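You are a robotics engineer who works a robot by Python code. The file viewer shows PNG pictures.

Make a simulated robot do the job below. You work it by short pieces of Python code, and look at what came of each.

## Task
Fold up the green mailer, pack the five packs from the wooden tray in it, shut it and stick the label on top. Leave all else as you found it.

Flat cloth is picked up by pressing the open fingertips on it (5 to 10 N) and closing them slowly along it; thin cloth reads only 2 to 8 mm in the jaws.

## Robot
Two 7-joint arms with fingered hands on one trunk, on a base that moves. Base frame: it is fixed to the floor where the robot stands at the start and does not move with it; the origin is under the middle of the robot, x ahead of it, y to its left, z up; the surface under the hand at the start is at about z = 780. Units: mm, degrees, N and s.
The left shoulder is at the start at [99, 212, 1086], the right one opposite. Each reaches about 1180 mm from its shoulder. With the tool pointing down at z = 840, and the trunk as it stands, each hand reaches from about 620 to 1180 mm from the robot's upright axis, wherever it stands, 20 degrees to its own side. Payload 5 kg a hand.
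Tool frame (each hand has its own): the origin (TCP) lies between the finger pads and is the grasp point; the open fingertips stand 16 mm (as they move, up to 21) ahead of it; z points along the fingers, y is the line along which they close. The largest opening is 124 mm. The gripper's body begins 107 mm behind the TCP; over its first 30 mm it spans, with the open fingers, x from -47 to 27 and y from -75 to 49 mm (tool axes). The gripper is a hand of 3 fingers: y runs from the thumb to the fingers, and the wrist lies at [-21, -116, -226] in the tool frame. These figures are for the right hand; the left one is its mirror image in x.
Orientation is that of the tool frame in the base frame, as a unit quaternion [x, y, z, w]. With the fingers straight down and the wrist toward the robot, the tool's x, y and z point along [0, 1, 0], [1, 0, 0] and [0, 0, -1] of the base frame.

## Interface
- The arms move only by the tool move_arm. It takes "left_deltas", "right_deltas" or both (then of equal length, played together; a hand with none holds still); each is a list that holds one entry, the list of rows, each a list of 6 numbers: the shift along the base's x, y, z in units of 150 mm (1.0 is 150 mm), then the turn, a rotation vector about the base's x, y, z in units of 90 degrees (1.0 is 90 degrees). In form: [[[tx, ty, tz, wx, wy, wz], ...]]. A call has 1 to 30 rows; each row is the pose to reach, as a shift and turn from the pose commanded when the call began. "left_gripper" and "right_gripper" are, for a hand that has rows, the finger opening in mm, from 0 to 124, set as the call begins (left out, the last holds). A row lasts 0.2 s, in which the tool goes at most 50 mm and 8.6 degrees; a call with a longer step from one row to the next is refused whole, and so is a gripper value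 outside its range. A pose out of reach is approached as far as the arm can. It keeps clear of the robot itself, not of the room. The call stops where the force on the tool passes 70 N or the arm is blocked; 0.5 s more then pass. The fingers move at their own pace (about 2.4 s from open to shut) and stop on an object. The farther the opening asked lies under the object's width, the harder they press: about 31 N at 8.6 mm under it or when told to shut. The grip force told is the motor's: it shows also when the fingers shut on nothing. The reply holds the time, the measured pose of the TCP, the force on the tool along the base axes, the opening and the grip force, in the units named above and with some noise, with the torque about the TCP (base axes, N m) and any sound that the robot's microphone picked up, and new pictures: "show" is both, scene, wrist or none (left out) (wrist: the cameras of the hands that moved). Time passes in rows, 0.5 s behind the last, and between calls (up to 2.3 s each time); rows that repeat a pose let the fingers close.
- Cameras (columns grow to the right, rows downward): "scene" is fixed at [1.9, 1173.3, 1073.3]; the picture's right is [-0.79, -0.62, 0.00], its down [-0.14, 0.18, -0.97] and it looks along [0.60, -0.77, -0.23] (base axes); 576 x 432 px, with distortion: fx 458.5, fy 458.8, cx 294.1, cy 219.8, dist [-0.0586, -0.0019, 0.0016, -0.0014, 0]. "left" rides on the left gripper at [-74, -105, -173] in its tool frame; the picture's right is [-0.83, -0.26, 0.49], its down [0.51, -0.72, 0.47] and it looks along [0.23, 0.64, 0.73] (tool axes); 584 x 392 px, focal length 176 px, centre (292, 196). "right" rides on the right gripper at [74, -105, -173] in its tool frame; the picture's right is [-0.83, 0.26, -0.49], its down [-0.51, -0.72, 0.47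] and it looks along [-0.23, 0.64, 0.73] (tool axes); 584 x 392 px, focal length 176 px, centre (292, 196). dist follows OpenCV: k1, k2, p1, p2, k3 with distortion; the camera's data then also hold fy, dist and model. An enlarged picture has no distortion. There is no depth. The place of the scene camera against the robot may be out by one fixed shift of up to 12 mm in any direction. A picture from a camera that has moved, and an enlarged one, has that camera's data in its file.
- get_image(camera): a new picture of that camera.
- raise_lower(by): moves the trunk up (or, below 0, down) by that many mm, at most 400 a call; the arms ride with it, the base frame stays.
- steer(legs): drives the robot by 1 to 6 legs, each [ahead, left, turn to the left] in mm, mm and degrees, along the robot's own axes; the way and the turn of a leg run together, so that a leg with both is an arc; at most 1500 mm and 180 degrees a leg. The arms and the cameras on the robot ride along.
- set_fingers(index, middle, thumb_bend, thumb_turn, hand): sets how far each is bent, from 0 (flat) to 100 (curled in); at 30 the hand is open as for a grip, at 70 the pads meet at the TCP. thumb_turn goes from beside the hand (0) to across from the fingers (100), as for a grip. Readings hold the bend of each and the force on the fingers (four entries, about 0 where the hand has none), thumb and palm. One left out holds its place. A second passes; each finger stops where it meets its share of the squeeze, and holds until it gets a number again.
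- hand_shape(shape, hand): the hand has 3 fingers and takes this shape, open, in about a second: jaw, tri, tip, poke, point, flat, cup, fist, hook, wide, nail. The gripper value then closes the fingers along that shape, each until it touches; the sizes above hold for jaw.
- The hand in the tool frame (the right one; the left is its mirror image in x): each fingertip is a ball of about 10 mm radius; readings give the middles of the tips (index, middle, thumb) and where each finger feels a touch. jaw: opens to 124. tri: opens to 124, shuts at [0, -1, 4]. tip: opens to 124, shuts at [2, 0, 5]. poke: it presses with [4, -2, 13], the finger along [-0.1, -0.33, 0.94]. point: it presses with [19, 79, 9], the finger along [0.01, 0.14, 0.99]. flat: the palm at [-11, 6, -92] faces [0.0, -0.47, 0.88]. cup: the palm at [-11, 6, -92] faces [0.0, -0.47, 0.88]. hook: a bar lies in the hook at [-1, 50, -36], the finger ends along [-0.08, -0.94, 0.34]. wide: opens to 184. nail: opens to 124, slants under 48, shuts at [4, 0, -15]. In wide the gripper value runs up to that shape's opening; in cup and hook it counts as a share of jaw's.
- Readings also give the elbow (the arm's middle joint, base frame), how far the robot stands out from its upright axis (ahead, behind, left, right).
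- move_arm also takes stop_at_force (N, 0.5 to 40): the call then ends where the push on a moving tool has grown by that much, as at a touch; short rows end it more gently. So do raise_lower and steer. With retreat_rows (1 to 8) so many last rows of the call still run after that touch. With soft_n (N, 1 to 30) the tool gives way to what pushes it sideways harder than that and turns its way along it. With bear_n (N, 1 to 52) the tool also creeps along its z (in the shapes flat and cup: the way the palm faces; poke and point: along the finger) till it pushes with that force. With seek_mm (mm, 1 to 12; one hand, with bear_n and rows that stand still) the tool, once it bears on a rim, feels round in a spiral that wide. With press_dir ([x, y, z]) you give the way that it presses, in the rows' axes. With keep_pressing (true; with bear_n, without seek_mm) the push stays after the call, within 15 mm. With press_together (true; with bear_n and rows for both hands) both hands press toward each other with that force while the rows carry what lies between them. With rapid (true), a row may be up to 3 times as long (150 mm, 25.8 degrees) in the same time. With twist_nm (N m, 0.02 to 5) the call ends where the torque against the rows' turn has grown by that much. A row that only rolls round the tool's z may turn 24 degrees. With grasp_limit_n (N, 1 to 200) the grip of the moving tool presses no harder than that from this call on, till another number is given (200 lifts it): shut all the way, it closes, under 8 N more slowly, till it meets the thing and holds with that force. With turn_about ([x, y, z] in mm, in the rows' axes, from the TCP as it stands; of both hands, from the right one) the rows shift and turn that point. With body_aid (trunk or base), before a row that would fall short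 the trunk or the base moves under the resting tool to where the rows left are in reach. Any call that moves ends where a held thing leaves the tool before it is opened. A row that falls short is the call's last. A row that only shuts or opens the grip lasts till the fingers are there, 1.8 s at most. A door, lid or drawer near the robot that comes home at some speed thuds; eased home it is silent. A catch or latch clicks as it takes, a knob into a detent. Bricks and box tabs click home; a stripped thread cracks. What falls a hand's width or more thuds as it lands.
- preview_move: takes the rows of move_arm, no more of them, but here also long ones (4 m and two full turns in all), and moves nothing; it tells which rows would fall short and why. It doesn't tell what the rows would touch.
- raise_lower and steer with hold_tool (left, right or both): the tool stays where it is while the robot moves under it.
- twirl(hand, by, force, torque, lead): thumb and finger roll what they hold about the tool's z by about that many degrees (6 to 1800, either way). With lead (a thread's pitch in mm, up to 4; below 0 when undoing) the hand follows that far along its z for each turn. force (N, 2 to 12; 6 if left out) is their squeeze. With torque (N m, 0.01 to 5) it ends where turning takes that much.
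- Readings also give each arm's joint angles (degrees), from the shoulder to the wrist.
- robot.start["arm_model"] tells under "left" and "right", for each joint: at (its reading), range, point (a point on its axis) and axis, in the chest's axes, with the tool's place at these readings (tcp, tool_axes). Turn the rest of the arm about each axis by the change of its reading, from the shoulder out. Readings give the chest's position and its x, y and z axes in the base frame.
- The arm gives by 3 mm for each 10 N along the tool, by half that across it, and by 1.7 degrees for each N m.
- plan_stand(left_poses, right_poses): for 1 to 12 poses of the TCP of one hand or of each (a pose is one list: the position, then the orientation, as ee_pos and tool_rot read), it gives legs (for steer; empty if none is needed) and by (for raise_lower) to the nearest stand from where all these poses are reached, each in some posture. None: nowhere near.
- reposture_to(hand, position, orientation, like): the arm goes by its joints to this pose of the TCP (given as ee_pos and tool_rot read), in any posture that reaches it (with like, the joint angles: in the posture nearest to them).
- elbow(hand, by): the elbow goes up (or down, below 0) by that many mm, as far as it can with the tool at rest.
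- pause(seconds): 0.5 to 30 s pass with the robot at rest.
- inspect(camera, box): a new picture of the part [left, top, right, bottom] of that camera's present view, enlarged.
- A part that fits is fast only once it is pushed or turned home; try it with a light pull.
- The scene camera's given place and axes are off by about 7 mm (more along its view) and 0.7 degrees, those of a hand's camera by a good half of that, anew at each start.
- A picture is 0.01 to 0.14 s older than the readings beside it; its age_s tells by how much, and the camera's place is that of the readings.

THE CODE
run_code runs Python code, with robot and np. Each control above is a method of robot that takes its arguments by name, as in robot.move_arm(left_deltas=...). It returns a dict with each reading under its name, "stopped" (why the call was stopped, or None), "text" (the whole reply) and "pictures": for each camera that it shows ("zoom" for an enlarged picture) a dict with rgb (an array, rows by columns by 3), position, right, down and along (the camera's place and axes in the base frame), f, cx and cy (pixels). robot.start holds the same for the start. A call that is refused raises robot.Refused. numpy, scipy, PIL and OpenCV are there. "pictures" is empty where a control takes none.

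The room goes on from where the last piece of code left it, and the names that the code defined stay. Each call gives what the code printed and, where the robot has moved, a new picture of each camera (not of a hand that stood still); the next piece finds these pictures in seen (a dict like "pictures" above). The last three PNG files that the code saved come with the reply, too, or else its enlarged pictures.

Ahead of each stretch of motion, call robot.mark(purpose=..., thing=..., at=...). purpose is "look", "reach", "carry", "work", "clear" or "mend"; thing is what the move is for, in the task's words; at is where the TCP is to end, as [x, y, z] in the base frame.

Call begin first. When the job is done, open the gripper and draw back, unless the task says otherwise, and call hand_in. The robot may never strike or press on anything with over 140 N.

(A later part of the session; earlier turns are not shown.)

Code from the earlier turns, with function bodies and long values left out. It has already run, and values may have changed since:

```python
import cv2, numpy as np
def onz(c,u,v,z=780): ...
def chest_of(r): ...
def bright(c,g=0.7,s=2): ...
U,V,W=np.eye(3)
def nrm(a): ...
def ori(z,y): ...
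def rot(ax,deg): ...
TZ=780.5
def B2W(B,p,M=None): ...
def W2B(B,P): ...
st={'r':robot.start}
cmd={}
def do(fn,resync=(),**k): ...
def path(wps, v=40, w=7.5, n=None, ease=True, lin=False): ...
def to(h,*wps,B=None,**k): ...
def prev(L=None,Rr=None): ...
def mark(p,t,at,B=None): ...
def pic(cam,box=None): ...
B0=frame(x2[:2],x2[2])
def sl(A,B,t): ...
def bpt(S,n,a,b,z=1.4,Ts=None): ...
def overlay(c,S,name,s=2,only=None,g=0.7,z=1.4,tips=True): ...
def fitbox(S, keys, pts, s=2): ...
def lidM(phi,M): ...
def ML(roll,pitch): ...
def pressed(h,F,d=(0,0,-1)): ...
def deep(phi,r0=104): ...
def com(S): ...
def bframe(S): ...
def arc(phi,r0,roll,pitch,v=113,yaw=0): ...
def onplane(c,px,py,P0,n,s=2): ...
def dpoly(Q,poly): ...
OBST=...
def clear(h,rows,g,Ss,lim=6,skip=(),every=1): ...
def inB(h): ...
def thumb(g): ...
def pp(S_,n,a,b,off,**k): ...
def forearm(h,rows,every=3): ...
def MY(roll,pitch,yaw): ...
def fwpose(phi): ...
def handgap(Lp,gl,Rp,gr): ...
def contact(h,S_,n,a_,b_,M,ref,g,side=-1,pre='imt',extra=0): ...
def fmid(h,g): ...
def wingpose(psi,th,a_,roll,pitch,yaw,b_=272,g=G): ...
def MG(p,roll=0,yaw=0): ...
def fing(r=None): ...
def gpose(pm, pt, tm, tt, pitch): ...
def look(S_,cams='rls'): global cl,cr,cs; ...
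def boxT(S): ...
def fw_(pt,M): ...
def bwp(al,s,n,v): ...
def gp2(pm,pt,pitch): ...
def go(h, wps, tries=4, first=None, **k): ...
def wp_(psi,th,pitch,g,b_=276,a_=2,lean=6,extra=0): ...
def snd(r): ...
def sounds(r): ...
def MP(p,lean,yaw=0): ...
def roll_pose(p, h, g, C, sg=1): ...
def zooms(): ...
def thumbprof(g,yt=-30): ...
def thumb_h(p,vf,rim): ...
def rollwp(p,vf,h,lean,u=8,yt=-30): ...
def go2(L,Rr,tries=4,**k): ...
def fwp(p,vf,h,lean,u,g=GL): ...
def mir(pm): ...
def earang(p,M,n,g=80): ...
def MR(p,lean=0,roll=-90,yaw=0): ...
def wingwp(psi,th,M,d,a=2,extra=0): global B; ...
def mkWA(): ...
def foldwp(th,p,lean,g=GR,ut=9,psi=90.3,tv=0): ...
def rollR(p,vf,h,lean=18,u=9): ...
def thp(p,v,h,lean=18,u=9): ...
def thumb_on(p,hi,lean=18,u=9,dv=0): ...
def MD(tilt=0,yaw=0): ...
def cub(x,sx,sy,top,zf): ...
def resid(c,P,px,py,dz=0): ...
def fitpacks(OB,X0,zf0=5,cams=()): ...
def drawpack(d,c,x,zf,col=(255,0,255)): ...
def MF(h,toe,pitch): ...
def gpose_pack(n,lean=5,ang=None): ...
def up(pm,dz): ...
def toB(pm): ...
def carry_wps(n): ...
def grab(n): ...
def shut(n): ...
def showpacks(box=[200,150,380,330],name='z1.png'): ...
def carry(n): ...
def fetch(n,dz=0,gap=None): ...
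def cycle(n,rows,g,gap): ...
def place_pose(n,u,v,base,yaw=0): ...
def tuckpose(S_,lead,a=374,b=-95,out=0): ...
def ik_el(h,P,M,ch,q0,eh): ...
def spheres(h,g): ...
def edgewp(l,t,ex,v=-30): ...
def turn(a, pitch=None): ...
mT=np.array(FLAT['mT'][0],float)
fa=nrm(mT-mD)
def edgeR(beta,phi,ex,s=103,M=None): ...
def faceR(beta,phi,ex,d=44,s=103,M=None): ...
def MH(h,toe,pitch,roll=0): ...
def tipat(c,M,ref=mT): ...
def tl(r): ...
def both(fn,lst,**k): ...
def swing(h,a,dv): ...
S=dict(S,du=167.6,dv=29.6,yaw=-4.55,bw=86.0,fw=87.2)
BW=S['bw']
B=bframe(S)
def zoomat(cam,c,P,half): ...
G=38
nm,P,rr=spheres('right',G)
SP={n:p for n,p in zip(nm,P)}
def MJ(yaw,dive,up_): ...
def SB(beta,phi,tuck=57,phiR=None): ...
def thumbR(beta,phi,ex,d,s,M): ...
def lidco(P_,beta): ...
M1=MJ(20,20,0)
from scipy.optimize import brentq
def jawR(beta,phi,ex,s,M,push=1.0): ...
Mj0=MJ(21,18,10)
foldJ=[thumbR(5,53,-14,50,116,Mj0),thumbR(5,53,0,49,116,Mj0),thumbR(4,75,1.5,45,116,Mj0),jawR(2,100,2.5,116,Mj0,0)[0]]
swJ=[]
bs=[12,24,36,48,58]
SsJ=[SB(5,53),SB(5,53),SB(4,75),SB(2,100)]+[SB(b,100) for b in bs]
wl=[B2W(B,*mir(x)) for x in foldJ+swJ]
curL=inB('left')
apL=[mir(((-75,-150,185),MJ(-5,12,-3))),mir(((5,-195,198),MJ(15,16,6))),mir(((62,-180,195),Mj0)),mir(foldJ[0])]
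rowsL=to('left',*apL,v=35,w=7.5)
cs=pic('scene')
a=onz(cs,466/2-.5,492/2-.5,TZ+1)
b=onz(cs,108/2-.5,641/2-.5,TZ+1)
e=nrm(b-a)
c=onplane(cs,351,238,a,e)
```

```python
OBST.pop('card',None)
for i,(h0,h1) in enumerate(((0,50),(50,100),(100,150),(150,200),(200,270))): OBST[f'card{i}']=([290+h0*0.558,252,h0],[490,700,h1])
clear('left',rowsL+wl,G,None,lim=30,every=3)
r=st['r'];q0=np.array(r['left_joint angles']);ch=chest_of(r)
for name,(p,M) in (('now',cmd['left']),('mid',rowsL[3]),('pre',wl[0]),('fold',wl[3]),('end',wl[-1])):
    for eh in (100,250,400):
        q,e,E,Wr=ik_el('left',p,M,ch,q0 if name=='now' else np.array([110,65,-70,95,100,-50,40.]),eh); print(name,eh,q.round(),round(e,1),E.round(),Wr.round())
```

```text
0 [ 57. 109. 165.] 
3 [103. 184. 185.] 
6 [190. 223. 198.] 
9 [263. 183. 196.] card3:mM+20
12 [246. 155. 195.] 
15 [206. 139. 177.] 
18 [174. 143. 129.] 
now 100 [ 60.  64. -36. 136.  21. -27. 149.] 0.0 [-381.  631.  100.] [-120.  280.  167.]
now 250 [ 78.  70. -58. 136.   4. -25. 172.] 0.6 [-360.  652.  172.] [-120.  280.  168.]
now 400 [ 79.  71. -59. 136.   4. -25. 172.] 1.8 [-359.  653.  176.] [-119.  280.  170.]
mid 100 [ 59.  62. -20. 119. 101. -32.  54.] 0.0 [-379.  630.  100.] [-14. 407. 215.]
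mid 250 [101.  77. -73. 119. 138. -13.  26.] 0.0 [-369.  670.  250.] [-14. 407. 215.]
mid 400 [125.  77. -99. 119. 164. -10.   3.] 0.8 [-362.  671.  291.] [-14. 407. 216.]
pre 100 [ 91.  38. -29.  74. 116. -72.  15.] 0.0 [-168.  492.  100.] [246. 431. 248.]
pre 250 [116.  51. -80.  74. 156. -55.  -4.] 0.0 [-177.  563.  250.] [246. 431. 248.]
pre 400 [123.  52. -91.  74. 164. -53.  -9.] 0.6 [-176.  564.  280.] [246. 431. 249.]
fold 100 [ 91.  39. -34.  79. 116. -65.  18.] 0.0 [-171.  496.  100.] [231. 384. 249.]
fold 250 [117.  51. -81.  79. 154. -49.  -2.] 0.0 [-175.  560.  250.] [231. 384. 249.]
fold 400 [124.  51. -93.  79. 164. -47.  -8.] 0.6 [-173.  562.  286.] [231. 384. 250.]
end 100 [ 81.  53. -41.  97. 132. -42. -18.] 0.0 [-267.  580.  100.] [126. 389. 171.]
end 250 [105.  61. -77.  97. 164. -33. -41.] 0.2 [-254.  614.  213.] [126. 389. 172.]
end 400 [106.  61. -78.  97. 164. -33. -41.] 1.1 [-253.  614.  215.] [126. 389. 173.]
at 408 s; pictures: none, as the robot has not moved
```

```python
Mj0=MJ(23,26,12)
foldJ=[thumbR(5,53,-14,50,118,Mj0),thumbR(5,53,0,49,118,Mj0),thumbR(4,75,1.5,45,118,Mj0),jawR(2,100,2.5,118,Mj0,0)[0]]
swJ=[]
for b,u_,dv_ in zip(bs,[18,25,31,36,40],[26,26,27,27,28]):
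    pm,d=jawR(b,100,2.5,118,MJ(23,dv_,u_),1.5);swJ.append(pm);p,M=pm
    print(b,round(d,1),p.round(),'th',lidco(p+M@SP['tT'],b),'i',lidco(p+M@SP['iT'],b),'m',lidco(p+M@SP['mT'],b),'wrist',(p+M@[-21,-116,-226]).round())
wl=[B2W(B,*mir(x)) for x in foldJ+swJ]
clear('left',wl,G,SsJ,lim=10)
apL=[mir(((-75,-150,185),MJ(-5,16,-2))),mir(((5,-195,198),MJ(16,23,8))),mir(((62,-182,195),Mj0)),mir(foldJ[0])]
rowsL=to('left',*apL,v=35,w=7.5); print(len(rowsL))
clear('left',rowsL,G,SB(5,53,phiR=49),lim=14)
forearm('left',rowsL+wl,every=3)
MR_=MH('right',22,12,16); PF=mT-21*fa+MR_.T@(8.5*np.array([-0.37,0.93,0]))
foldR=[edgeR(5,49,-14,110),edgeR(5,49,0,110),edgeR(4,68,1.5,110),faceR(2,100,3,41,110)]
swR=[faceR(b,100,3,41,110) for b in bs]
for x in foldR+swR: print((x[0]+x[1]@mT).round(1))
apR=[tipat((-5,-168,150),MR_),foldR[0]]
rowsR=to('right',*apR,n=len(rowsL)); wr=[B2W(B,*x) for x in foldR+swR]
clear('right',rowsR,-1,SB(5,53,phiR=49),lim=14,every=2); clear('right',wr,-1,[SB(5,49),SB(5,49),SB(4,68),SB(2,100)]+SsJ[4:],lim=10)
forearm('right',rowsR+wr,every=3)
prev(rowsL+wl,rowsR+wr)
```

```text
12 41.8 [  51. -111.  192.] th [ 118.  -118.    44.1] i [120.4 -93.5  -8.5] m [  98.6 -104.2  -10.8] wrist [   5. -348.  274.]
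24 41.8 [  29. -111.  179.] th [ 118.  -118.    44.1] i [115.9 -93.5  -8.5] m [  93.9 -104.2   -8.9] wrist [ -26. -348.  255.]
36 39.3 [  13. -112.  163.] th [ 118.  -118.4   41.6] i [109.9 -94.  -10.4] m [  88.3 -105.    -8.5] wrist [ -52. -347.  236.]
48 35.2 [   2. -112.  145.] th [ 118.  -119.2   37.6] i [103.7 -94.7 -13. ] m [  82.4 -105.7   -8.5] wrist [ -69. -348.  212.]
58 31.1 [  -4. -113.  130.] th [ 118.  -119.9   33.6] i [ 98.  -95.4 -15.2] m [  77.5 -106.9   -8.5] wrist [ -83. -347.  195.]
0 [263. 183. 197.] 
1 [254. 171. 197.] dL:tT+0o
2 [246. 155. 197.] lid:iT+0o dL:tT-2o
3 [249. 135. 199.] lid:iT-0o dL:tT-3o
4 [227. 136. 192.] lid:iT-2o dL:tT-3o
5 [206. 138. 179.] lid:iT-2o dL:tT-3o
6 [190. 140. 163.] lid:mT-1o dL:tT-3o
7 [179. 141. 145.] lid:mT-1o dL:tT-2o
8 [173. 143. 130.] lid:mT-1o dL:tT-2o
11
0 [ 57. 106. 164.] 
1 [ 67. 130. 170.] 
2 [ 79. 152. 176.] 
3 [ 94. 172. 181.] 
4 [110. 191. 187.] 
5 [135. 210. 192.] 
6 [165. 223. 197.] 
7 [195. 222. 198.] dL:iT+14o
8 [227. 212. 196.] 
9 [254. 197. 196.] 
10 [263. 183. 197.] 
  forearm 0 105 0.0 [64, 68, -40, 135, 23, -22, 148] [-382, 646, 134]
  forearm 3 113 0.0 [65, 69, -31, 122, 96, -23, 63] [-383, 653, 152]
  forearm 6 99 0.0 [78, 56, -27, 98, 116, -56, 27] [-290, 598, 109]
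  forearm 9 108 0.0 [95, 42, -36, 76, 114, -72, 15] [-173, 520, 134]
  forearm 12 109 0.0 [95, 41, -37, 77, 113, -70, 16] [-168, 512, 131]
  forearm 15 96 0.0 [91, 43, -36, 86, 111, -63, 16] [-186, 520, 111]
  forearm 18 52 0.0 [77, 47, -29, 98, 112, -51, -1] [-256, 551, 66]
  forearm 19 40 0.0 [74, 47, -28, 100, 111, -49, -5] [-271, 553, 54]
[  50.3 -175.7  181.2]
[  50.3 -161.7  181.2]
[  39.9 -141.   181.4]
[  43.5 -117.7  188. ]
[  25.4 -117.7  178.4]
[   6.2 -117.7  163. ]
[  -9.3 -117.7  143.9]
[ -20.6 -117.7  122. ]
[ -26.3 -117.7  102.3]
0 [ 43. -30. 165.] 
2 [ 41. -51. 182.] 
4 [ 45. -69. 201.] 
6 [ 61. -76. 221.] dR:mT+12i
8 [ 85. -81. 234.] dR:mT+0o
10 [104. -85. 241.] dR:mD+10o
0 [104. -85. 241.] dR:mD+10o
1 [105. -71. 241.] dR:mD-4o
2 [ 96. -50. 241.] dR:mD-5o
3 [102. -27. 247.] dR:mT-3o
4 [ 83. -25. 238.] dR:mT-3o
5 [ 64. -24. 222.] dR:mT-3o
6 [ 49. -22. 203.] dR:mT-3o
7 [ 38. -22. 182.] dR:mT-3o
8 [ 32. -21. 162.] lid:iT+7i dR:mT-3o
  forearm 0 68 0.0 [58, 47, -36, 142, 8, -49, 149] [-348, -545, -8]
  forearm 3 88 0.0 [58, 52, -32, 143, 14, -47, 151] [-358, -576, 25]
  forearm 6 96 0.0 [62, 54, -31, 141, 21, -45, 152] [-344, -588, 48]
  forearm 9 82 0.0 [68, 54, -32, 137, 25, -44, 150] [-321, -586, 62]
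  forearm 12 74 0.0 [69, 51, -33, 136, 25, -46, 149] [-305, -573, 54]
  forearm 15 74 0.0 [70, 45, -36, 139, 19, -53, 150] [-282, -536, 24]
  forearm 18 70 0.0 [60, 46, -37, 143, 9, -50, 153] [-338, -543, -4]
  forearm 19 70 0.0 [57, 46, -37, 142, 6, -48, 153] [-354, -543, -13]
every row is in reach
left fingertips at the last pose, as now bent (base frame): [[694.0, 368.0, 992.0], [721.0, 378.0, 973.0], [631.0, 382.0, 1010.0]]
right fingertips at the last pose, as now bent (base frame): [[615.0, 138.0, 916.0], [619.0, 146.0, 882.0], [575.0, 113.0, 963.0]]
at 408 s; pictures: scene
```

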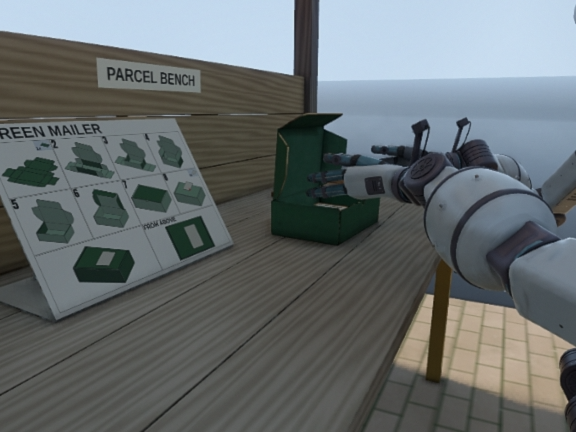

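```python
apR=[tipat((-12,-160,140),MR_),tipat((18,-186,172),MR_),foldR[0]]
rowsR=to('right',*apR,n=len(rowsL))
clear('right',rowsR,-1,SB(5,53,phiR=49),lim=12)
mark('mend','dust flaps of the green mailer',mir(foldJ[0])[0])
r=do(robot.hand_shape,shape='jaw',hand='left')
r=go2(rowsL,rowsR,lg=G); tl(r); print(sounds(r))
look(SB(5,53,phiR=49),'rls')
```

```text
0 [ 43. -30. 165.] 
1 [ 42. -40. 175.] 
2 [ 41. -51. 185.] 
3 [ 42. -61. 195.] 
4 [ 45. -70. 206.] 
5 [ 51. -79. 215.] 
6 [ 59. -87. 224.] 
7 [ 70. -93. 231.] 
8 [ 84. -92. 237.] dR:mT+12o
9 [ 97. -88. 240.] 
10 [104. -85. 241.] dR:mD+10o
t 412.6 stopped None []
  left tcp [ 82.6  160.97 196.8 ] err [-0.06  0.99 -0.7 ] 0.3 F [ 0.17 -0.23 -0.5 ] gap 36.4 grip 0.1 ff [0.0, 0.1, 0.0, 0.0, 0.0, 0.0]
    tips [[106.3, 143.3, 202.4], [109.9, 153.6, 181.5], [54.0, 168.1, 193.0]] q [106.2, 47.7, -58.1, 74.2, 130.0, -62.4, 8.0] elb [-379.  487.  200.]
  right tcp [ -56.11 -119.75  240.8 ] err [-1.54 -0.41  0.09] 0.4 F [-0.04  0.41 -0.9 ] gap 118.8 grip 0.2 ff [0.0, 0.0, 0.0, 0.0, 0.0, 0.1]
    tips [[45.3, -183.3, 214.8], [49.7, -175.6, 180.8], [2.5, -202.7, 261.0]] q [66.2, 51.5, -28.7, 135.6, 28.6, -44.9, 145.0] elb [-438. -638.   46.]
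['left_bend: [58.0, 58.0, 58.0, 100.0]', 'right_bend: [0.0, 0.0, 70.0, 0.0]']
["left joints allow a turn about the tool's z of: [80.0, -130.0]", "right joints allow a turn about the tool's z of: [140.0, -360.0]"]
at 413 s; pictures: scene, right, left, r.png, l.png, s.png
```

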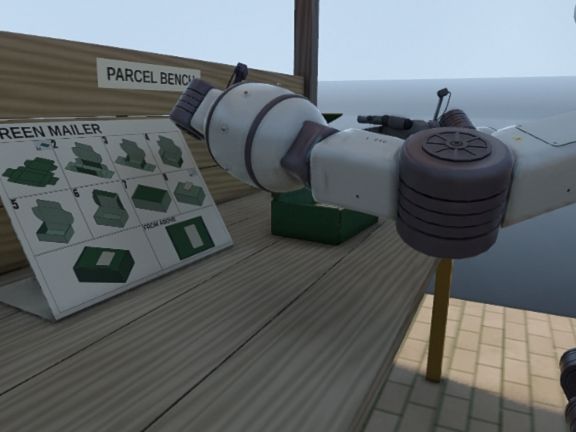

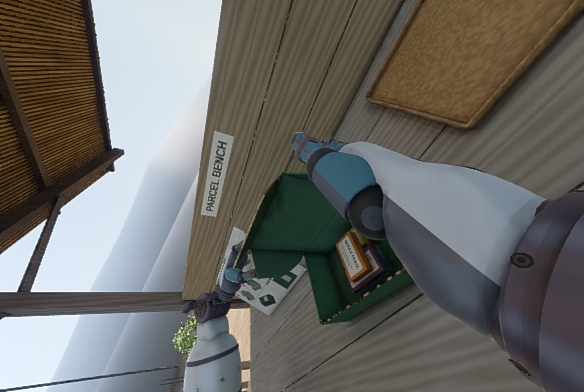

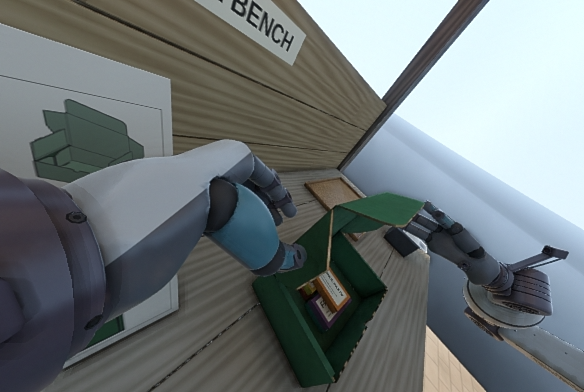

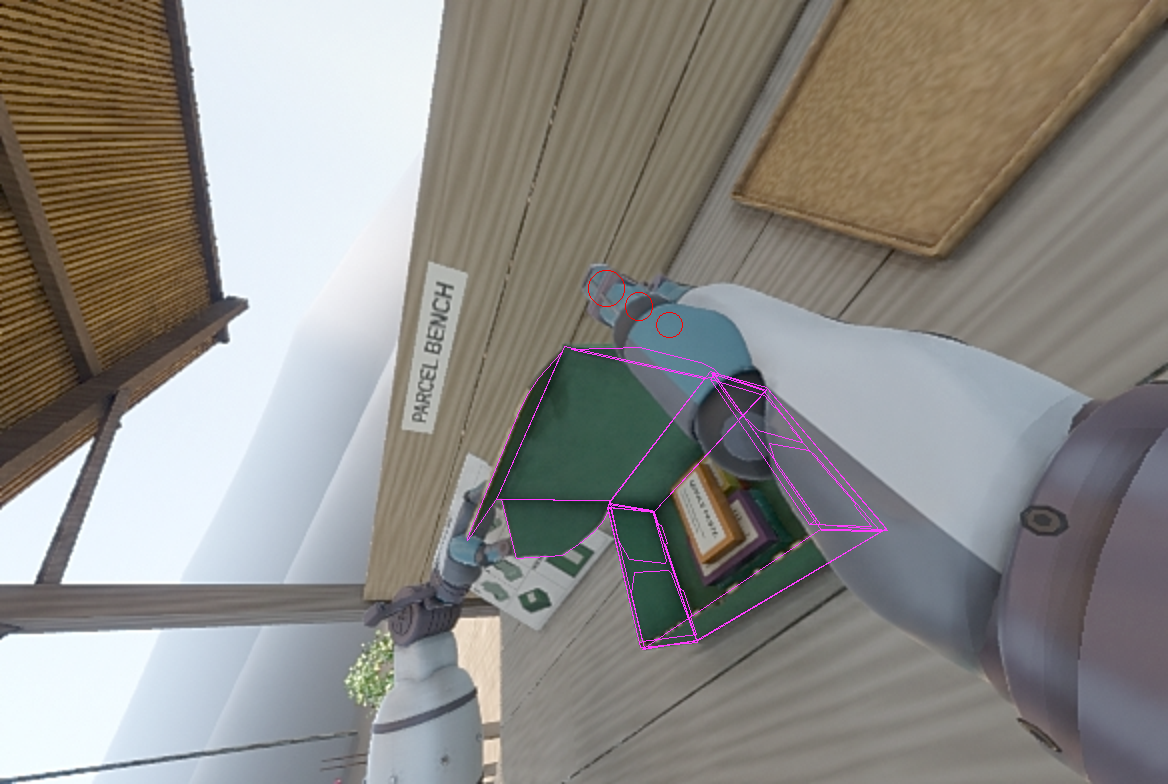

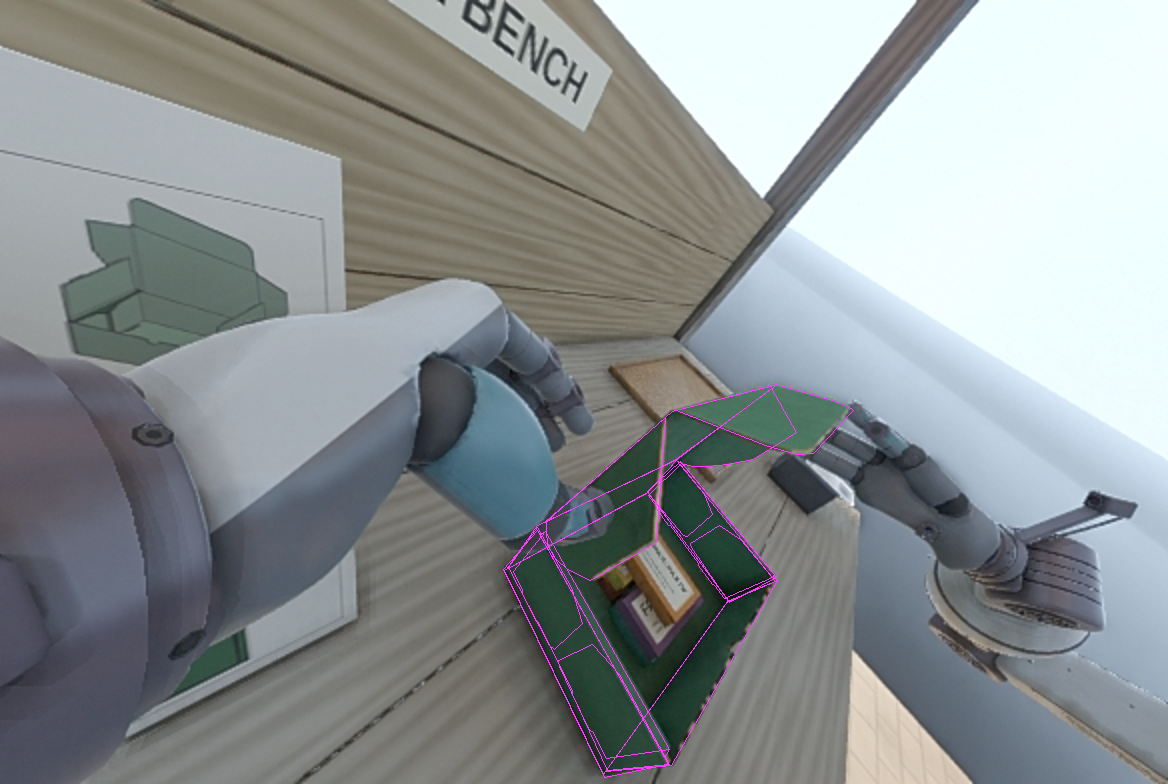

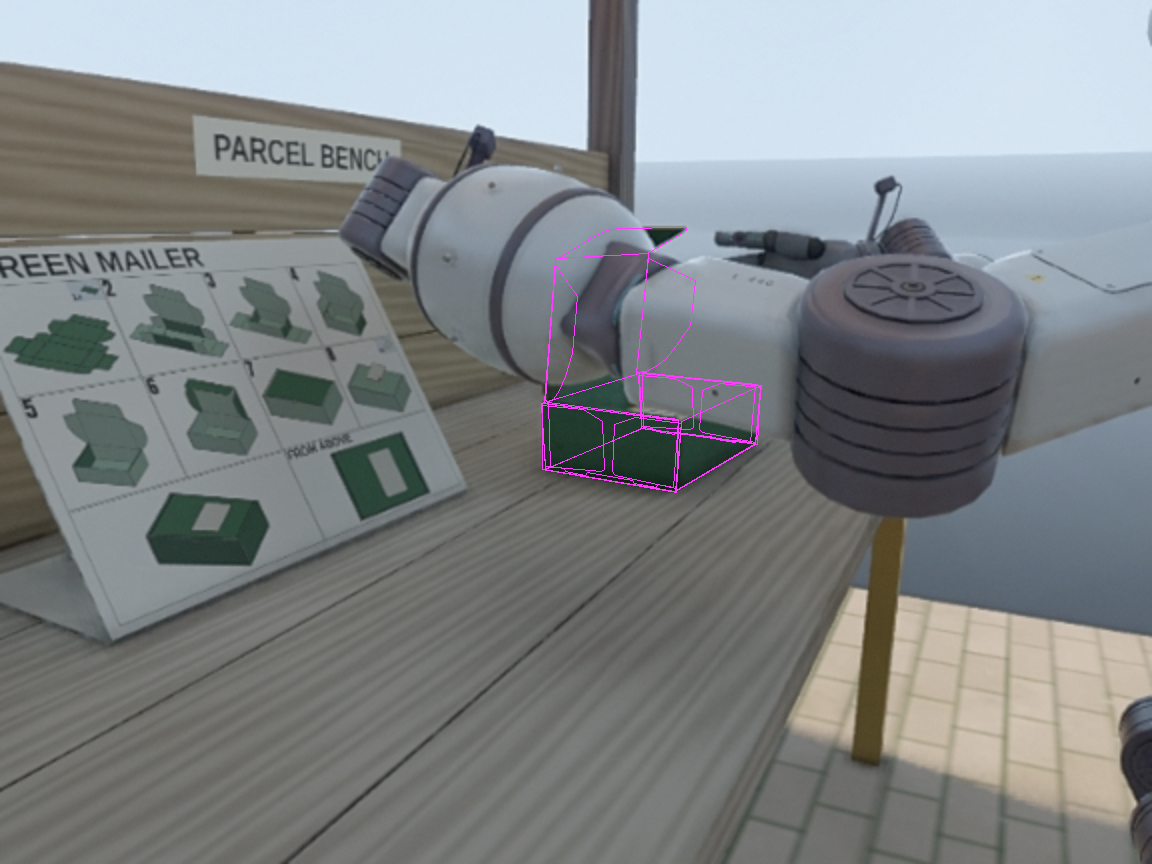

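```python
def segs(h,wps,ns):
    rows=[];c=cmd[h]
    for w_,n in zip(wps,ns):
        w2=B2W(B,*w_);rows+=path([c,w2],n=n,ease=False);c=w2
    return rows
foldR[3]=faceR(2,100,3,40,110)
rL=segs('left',[mir(x) for x in foldJ[1:]],[2,2,3]); rR=segs('right',foldR[1:],[2,2,3])
mark('work','dust flaps of the green mailer',mir(foldJ[-1])[0])
r=go2(rL,rR); tl(r); print(sounds(r))
S2=SB(2,100)
za=pic('right',[200,130,440,350]); overlay(za,S2,'a.png')
zb=pic('left',[220,160,440,390]); overlay(zb,S2,'b.png')
zc=pic('scene',[240,110,400,260]); overlay(zc,S2,'c.png')
```

```text
t 414.5 stopped None []
  left tcp [ 73.18 112.75 197.9 ] err [ 0.65  1.31 -0.7 ] 0.5 F [-1.18  2.82 -0.9 ] gap 37.5 grip 0.0 ff [0.0, 0.1, 0.1, 0.1, 2.2, 0.0]
    tips [[96.9, 95.1, 203.5], [100.5, 105.3, 182.6], [43.3, 120.9, 194.2]] q [106.5, 47.4, -59.9, 79.7, 128.2, -57.3, 12.2] elb [-377.  485.  200.]
  right tcp [-59.69 -62.8  247.9 ] err [ 0.69 -1.34  0.38] 0.6 F [ 0.36 -2.18 -2.2 ] gap 118.8 grip 0.0 ff [0.0, 2.6, 0.1, 0.1, 0.0, 0.0]
    tips [[41.2, -127.3, 221.9], [46.4, -123.5, 186.7], [-1.8, -146.1, 268.3]] q [70.4, 42.7, -33.3, 136.2, 22.8, -53.6, 145.6] elb [-398. -585.   18.]
['left_bend: [58.0, 58.0, 58.0, 100.0]', 'left_touch: [-, -, [-4.0, -29.4, 13.0]]', 'right_bend: [0.0, 0.0, 70.0, 0.0]', 'right_touch: [-, [-16.8, 131.8, -18.8], -]']
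["left joints allow a turn about the tool's z of: [90.0, -130.0]", "right joints allow a turn about the tool's z of: [70.0, -360.0]"]
at 415 s; pictures: scene, right, left, a.png, b.png, c.png
```

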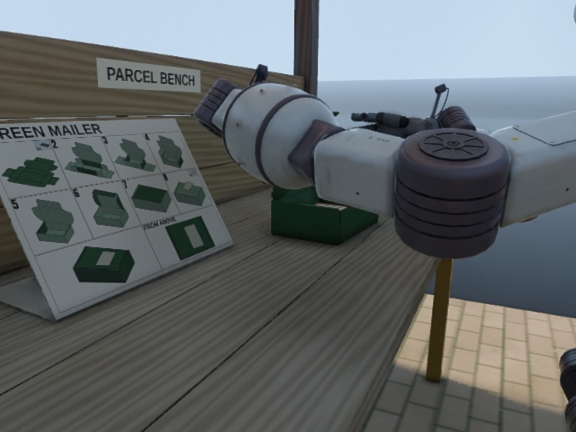

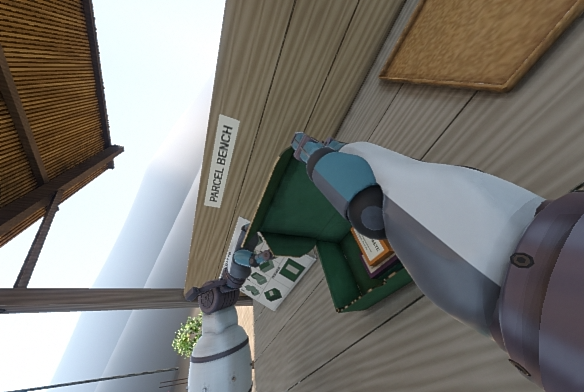

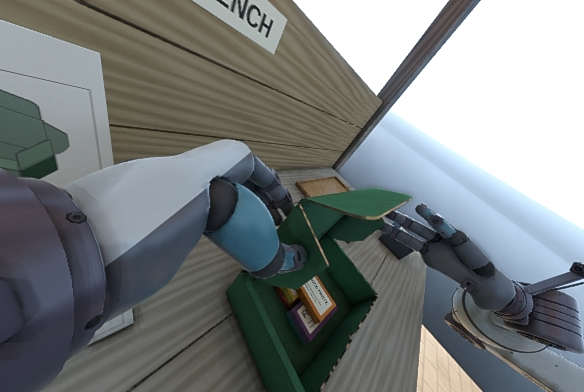

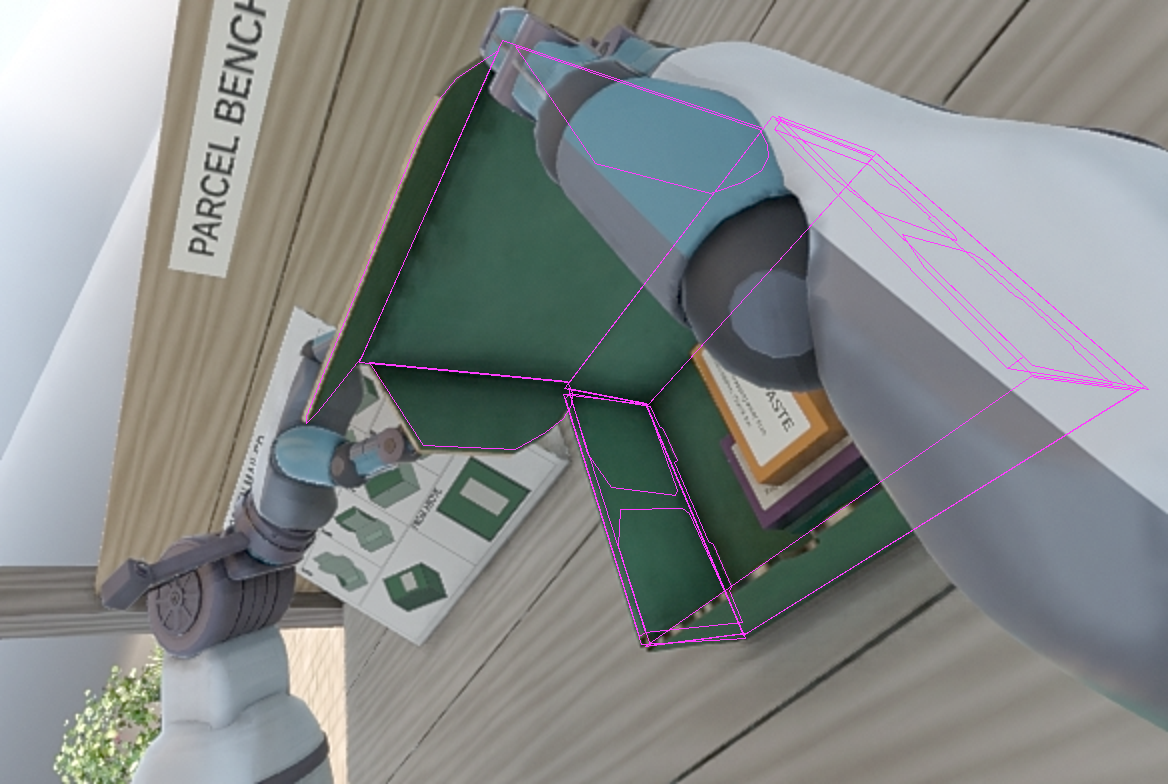

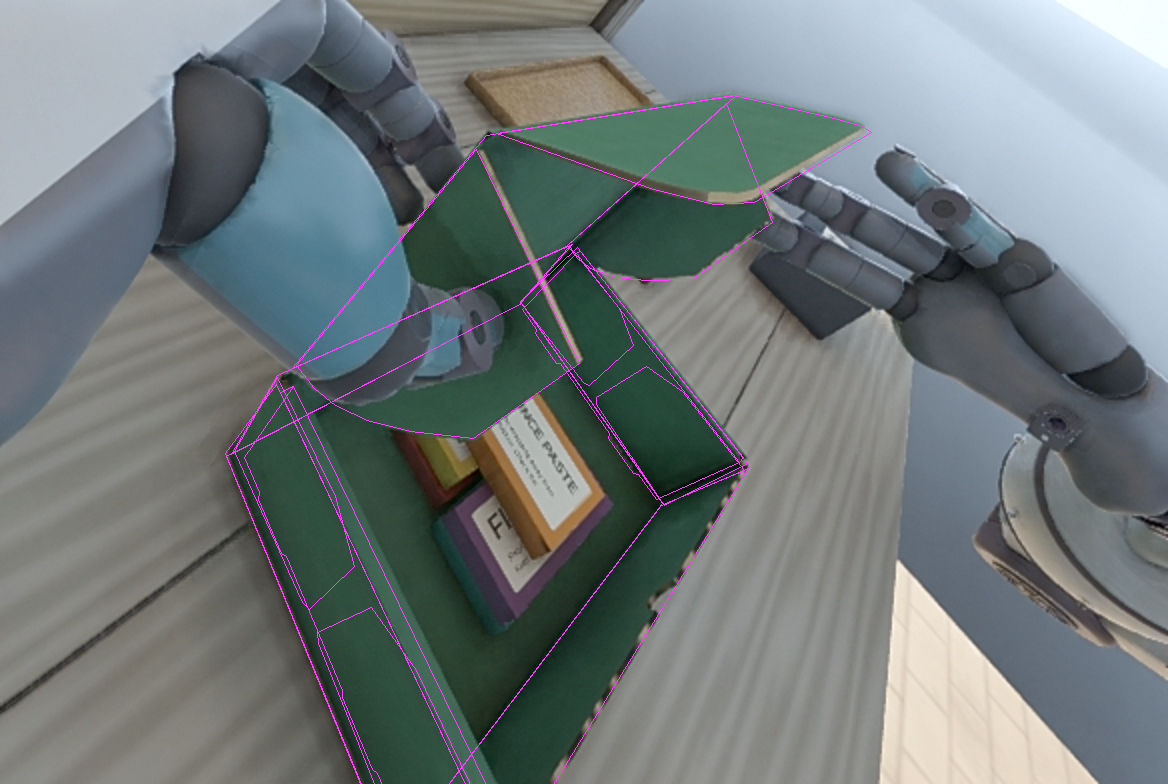

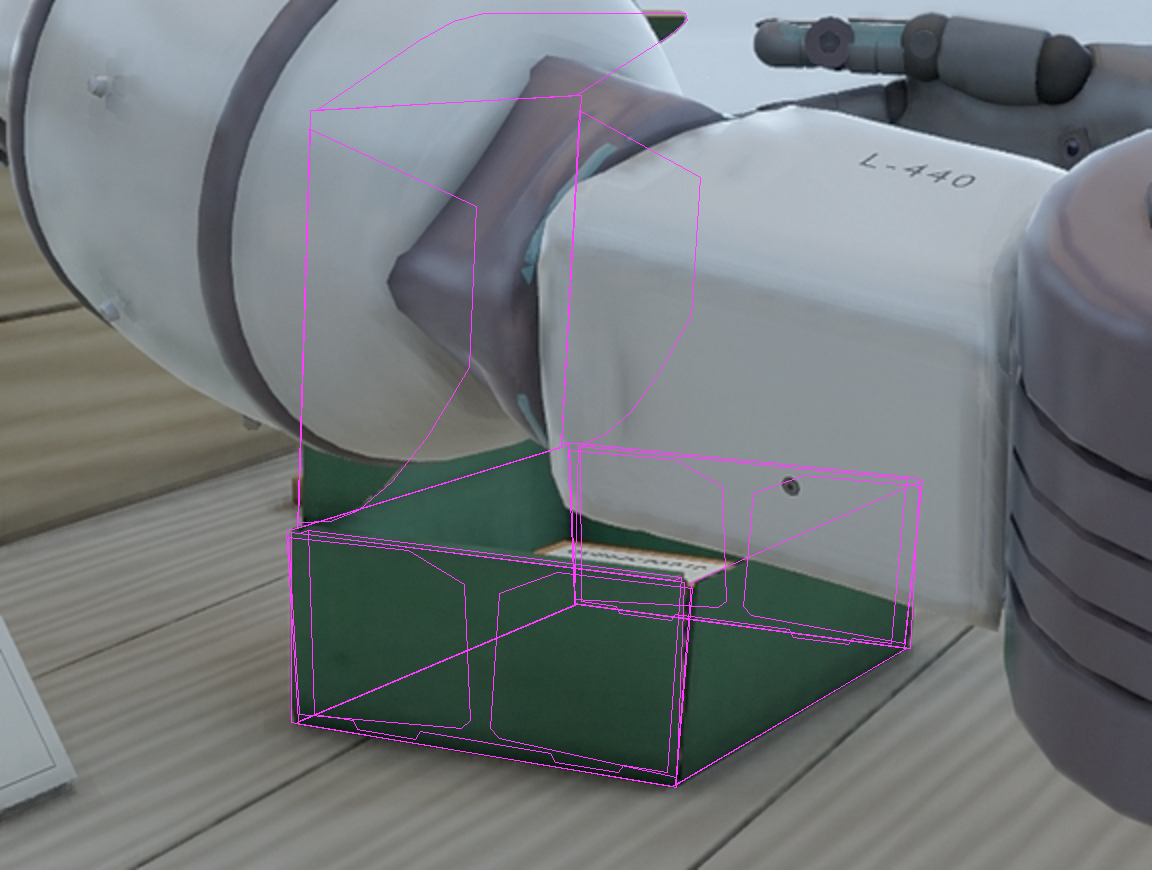

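```python
swR=[faceR(b,100,4.5,38,110) for b in bs]
wLs=[mir(x) for x in swJ]
midL=mir(jawR(30,100,2.5,118,MJ(23,26.5,28),1.5)[0]); midR=faceR(30,100,4.5,38,110)
rL=segs('left',wLs[:2]+[midL],[2,2,1]); rR=segs('right',swR[:2]+[midR],[2,2,1])
mark('work','lid of the green mailer',midL[0])
r=go2(rL,rR); tl(r); print(sounds(r))
S2=SB(30,100)
za=pic('right',[200,110,460,350]); overlay(za,S2,'a.png')
zb=pic('left',[200,150,440,390]); overlay(zb,S2,'b.png')
zc=pic('scene',[240,110,400,260]); overlay(zc,S2,'c.png')
```

```text
t 416.3 stopped None []
  left tcp [ 21.53 111.98 173.2 ] err [0.95 0.67 2.12] 0.4 F [1.53 1.99 3.3 ] gap 35.9 grip 0.1 ff [1.6, 0.4, 0.0, 0.0, 1.7, 0.0]
    tips [[43.0, 93.6, 185.9], [52.1, 104.9, 166.1], [-6.4, 119.4, 162.8]] q [96.8, 54.6, -54.7, 93.8, 128.0, -44.9, -0.9] elb [-441.  522.  170.]
  right tcp [-104.22  -60.84  216.7 ] err [-0.06 -0.51  1.74] 0.3 F [ 0.07 -2.74  0.9 ] gap 118.8 grip 0.0 ff [0.0, 2.4, 0.0, 0.0, 0.0, 0.1]
    tips [[-2.9, -125.0, 191.7], [1.4, -116.8, 158.9], [-46.3, -144.0, 237.6]] q [63.3, 43.1, -32.9, 141.2, 16.5, -53.2, 146.9] elb [-435. -588.   -9.]
['left_bend: [57.0, 58.0, 59.0, 100.0]', 'left_touch: [[-9.6, 21.6, 8.0], [14.0, 20.1, 8.6], [-5.3, -25.0, 10.7]]', 'right_bend: [0.0, 1.0, 70.0, 0.0]', 'right_touch: [-, [-14.8, 129.0, -15.4], -]']
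["left joints allow a turn about the tool's z of: [110.0, -190.0]", "right joints allow a turn about the tool's z of: [80.0, -360.0]"]
at 416 s; pictures: scene, right, left, a.png, b.png, c.png
```

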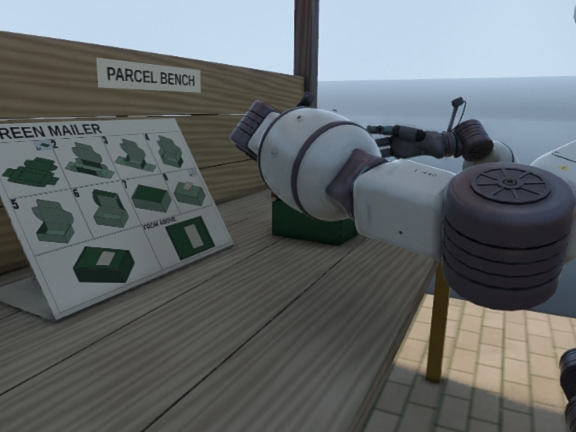

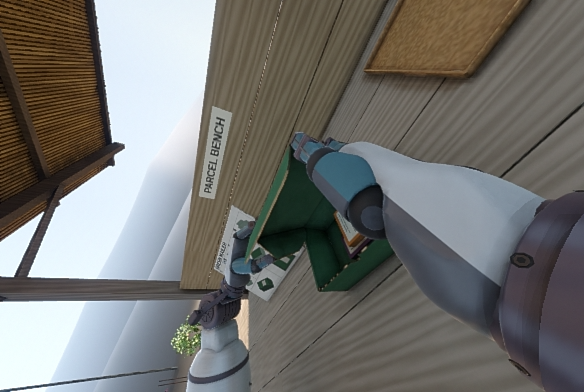

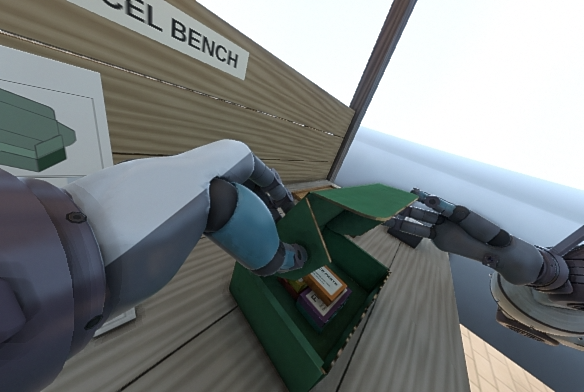

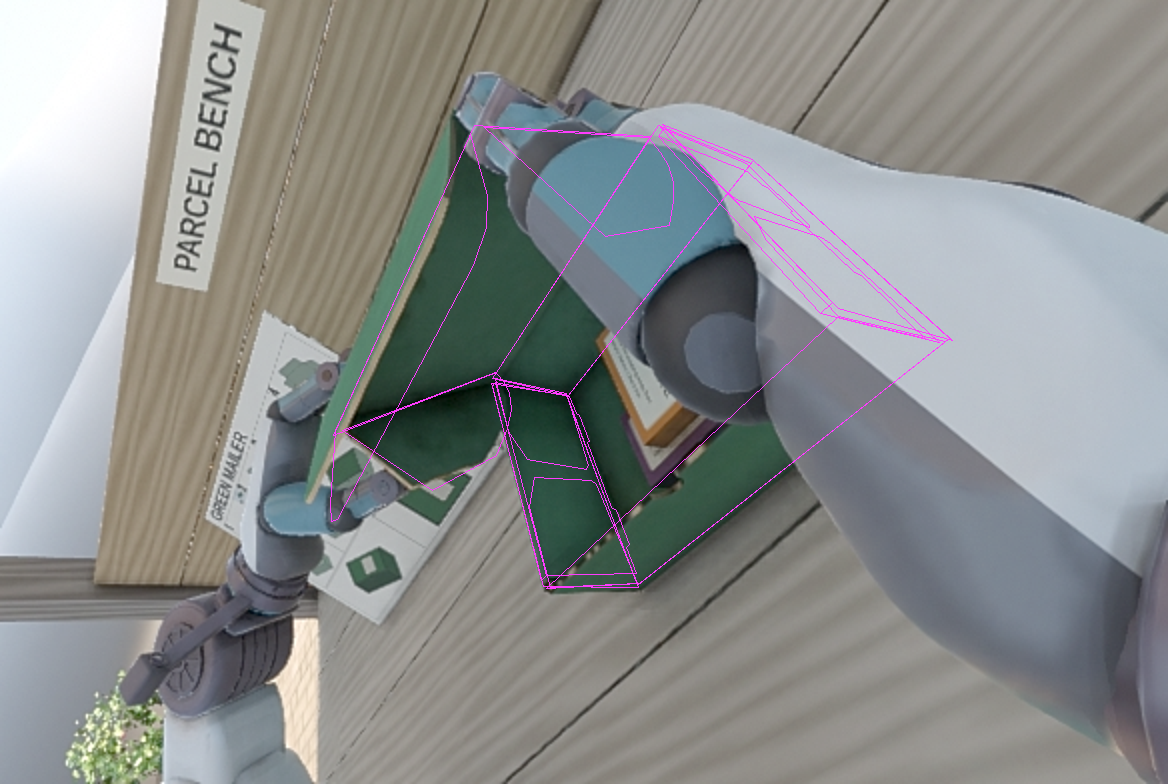

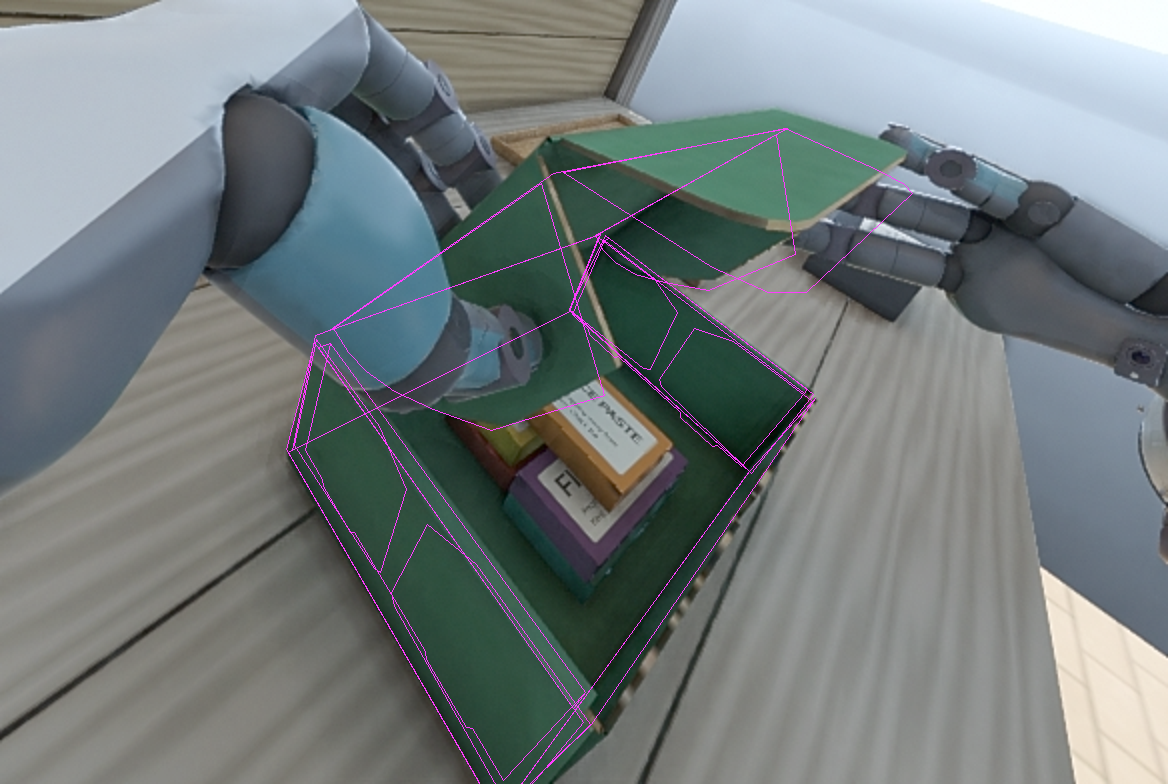

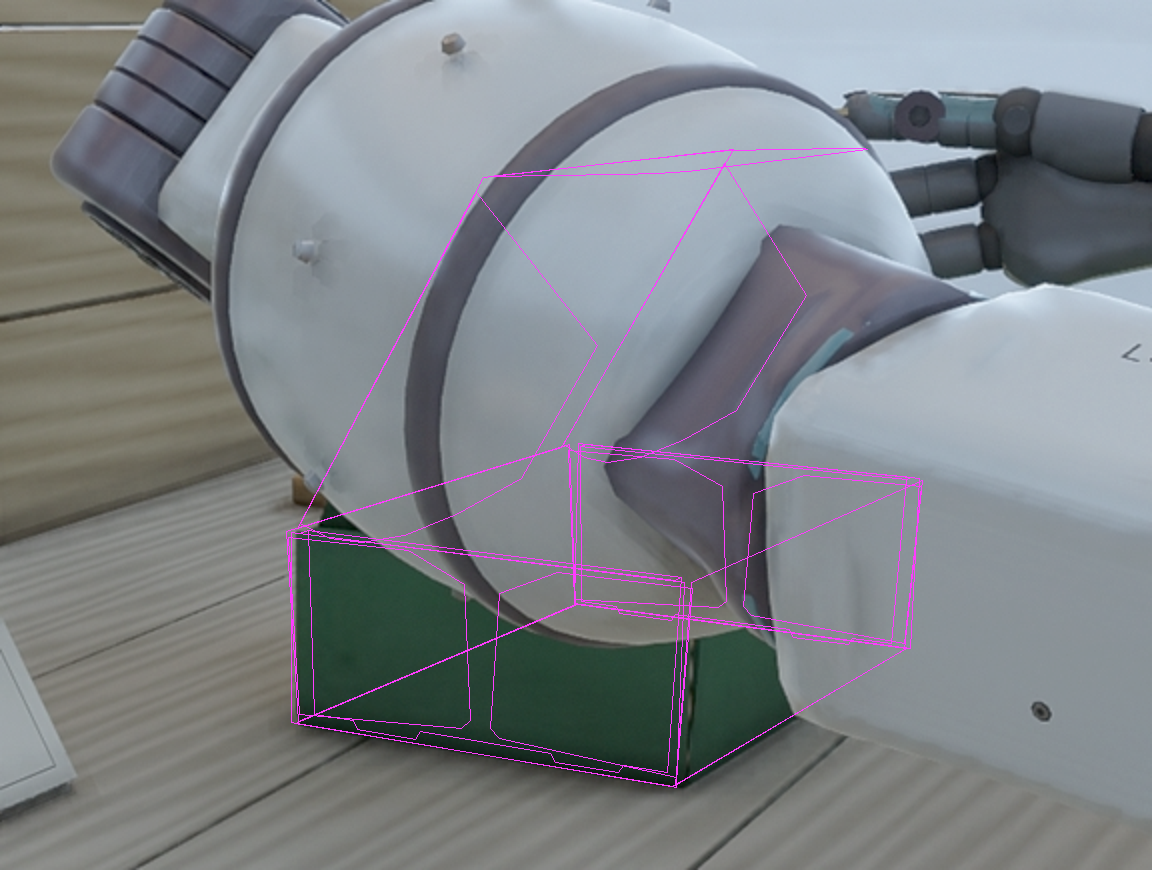

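```python
pts=[(za,'dL',295.3,185.6,412,488),(za,'tuck',399.5,93,312,492),(za,'oL',-85.4,206.5,547,591),(za,'base',-83.7,127.8,641,591),
(zb,'dL',295.3,185.6,619,364),(zb,'dL',233.2,185.6,494,424),(zb,'lid',327,117.4,550,138),(zb,'lid',327,-117.4,776,111),(zb,'dR',233.2,-185.6,700,287),(zb,'oR',-85.4,-206.5,812,397),(zb,'oL',85.4,206.5,315,337),(zb,'oL',-85.4,206.5,599,735),(zb,'tuck',399.5,93,790,227),
(zc,'oL',85.4,206.5,294,533),(zc,'base',85.4,127.8,296,721),(zc,'base',-83.7,127.8,686,787)]
S3=fitbox(SB(25,100),['du','dv','yaw','lid','dL','dR','bw','tuck'],pts)
print(S['du'],S['dv'],S['yaw'])
overlay(za,S3,'a.png');overlay(zb,S3,'b.png')
z2=zoomat('left',pic('left'),B2W(B,[60,-118,85]),25); bright(z2,0.5,2).save('c.png')
```

```text
{'du': np.float64(165.3), 'dv': np.float64(29.5), 'yaw': np.float64(-4.1), 'lid': np.float64(26.6), 'dL': np.float64(97.1), 'dR': np.float64(113.6), 'bw': np.float64(87.6), 'tuck': np.float64(57.6)} res mm [ 0.7 -0.8  0.3  4.6 -1.   0.3 -0.3 -1.3 -3.9  0.5  1.8 -0.4 -2.7 -0.2  0.5 -2.   0.9 -5.3  2.8 -1.6  1.2  5.3 -2.5 -1.8  2.7 -0.1  1.6  0.   0.8
  1.2 -1.5  0.2]
167.6 29.6 -4.55
at 416 s; pictures: a.png, b.png, c.png
```

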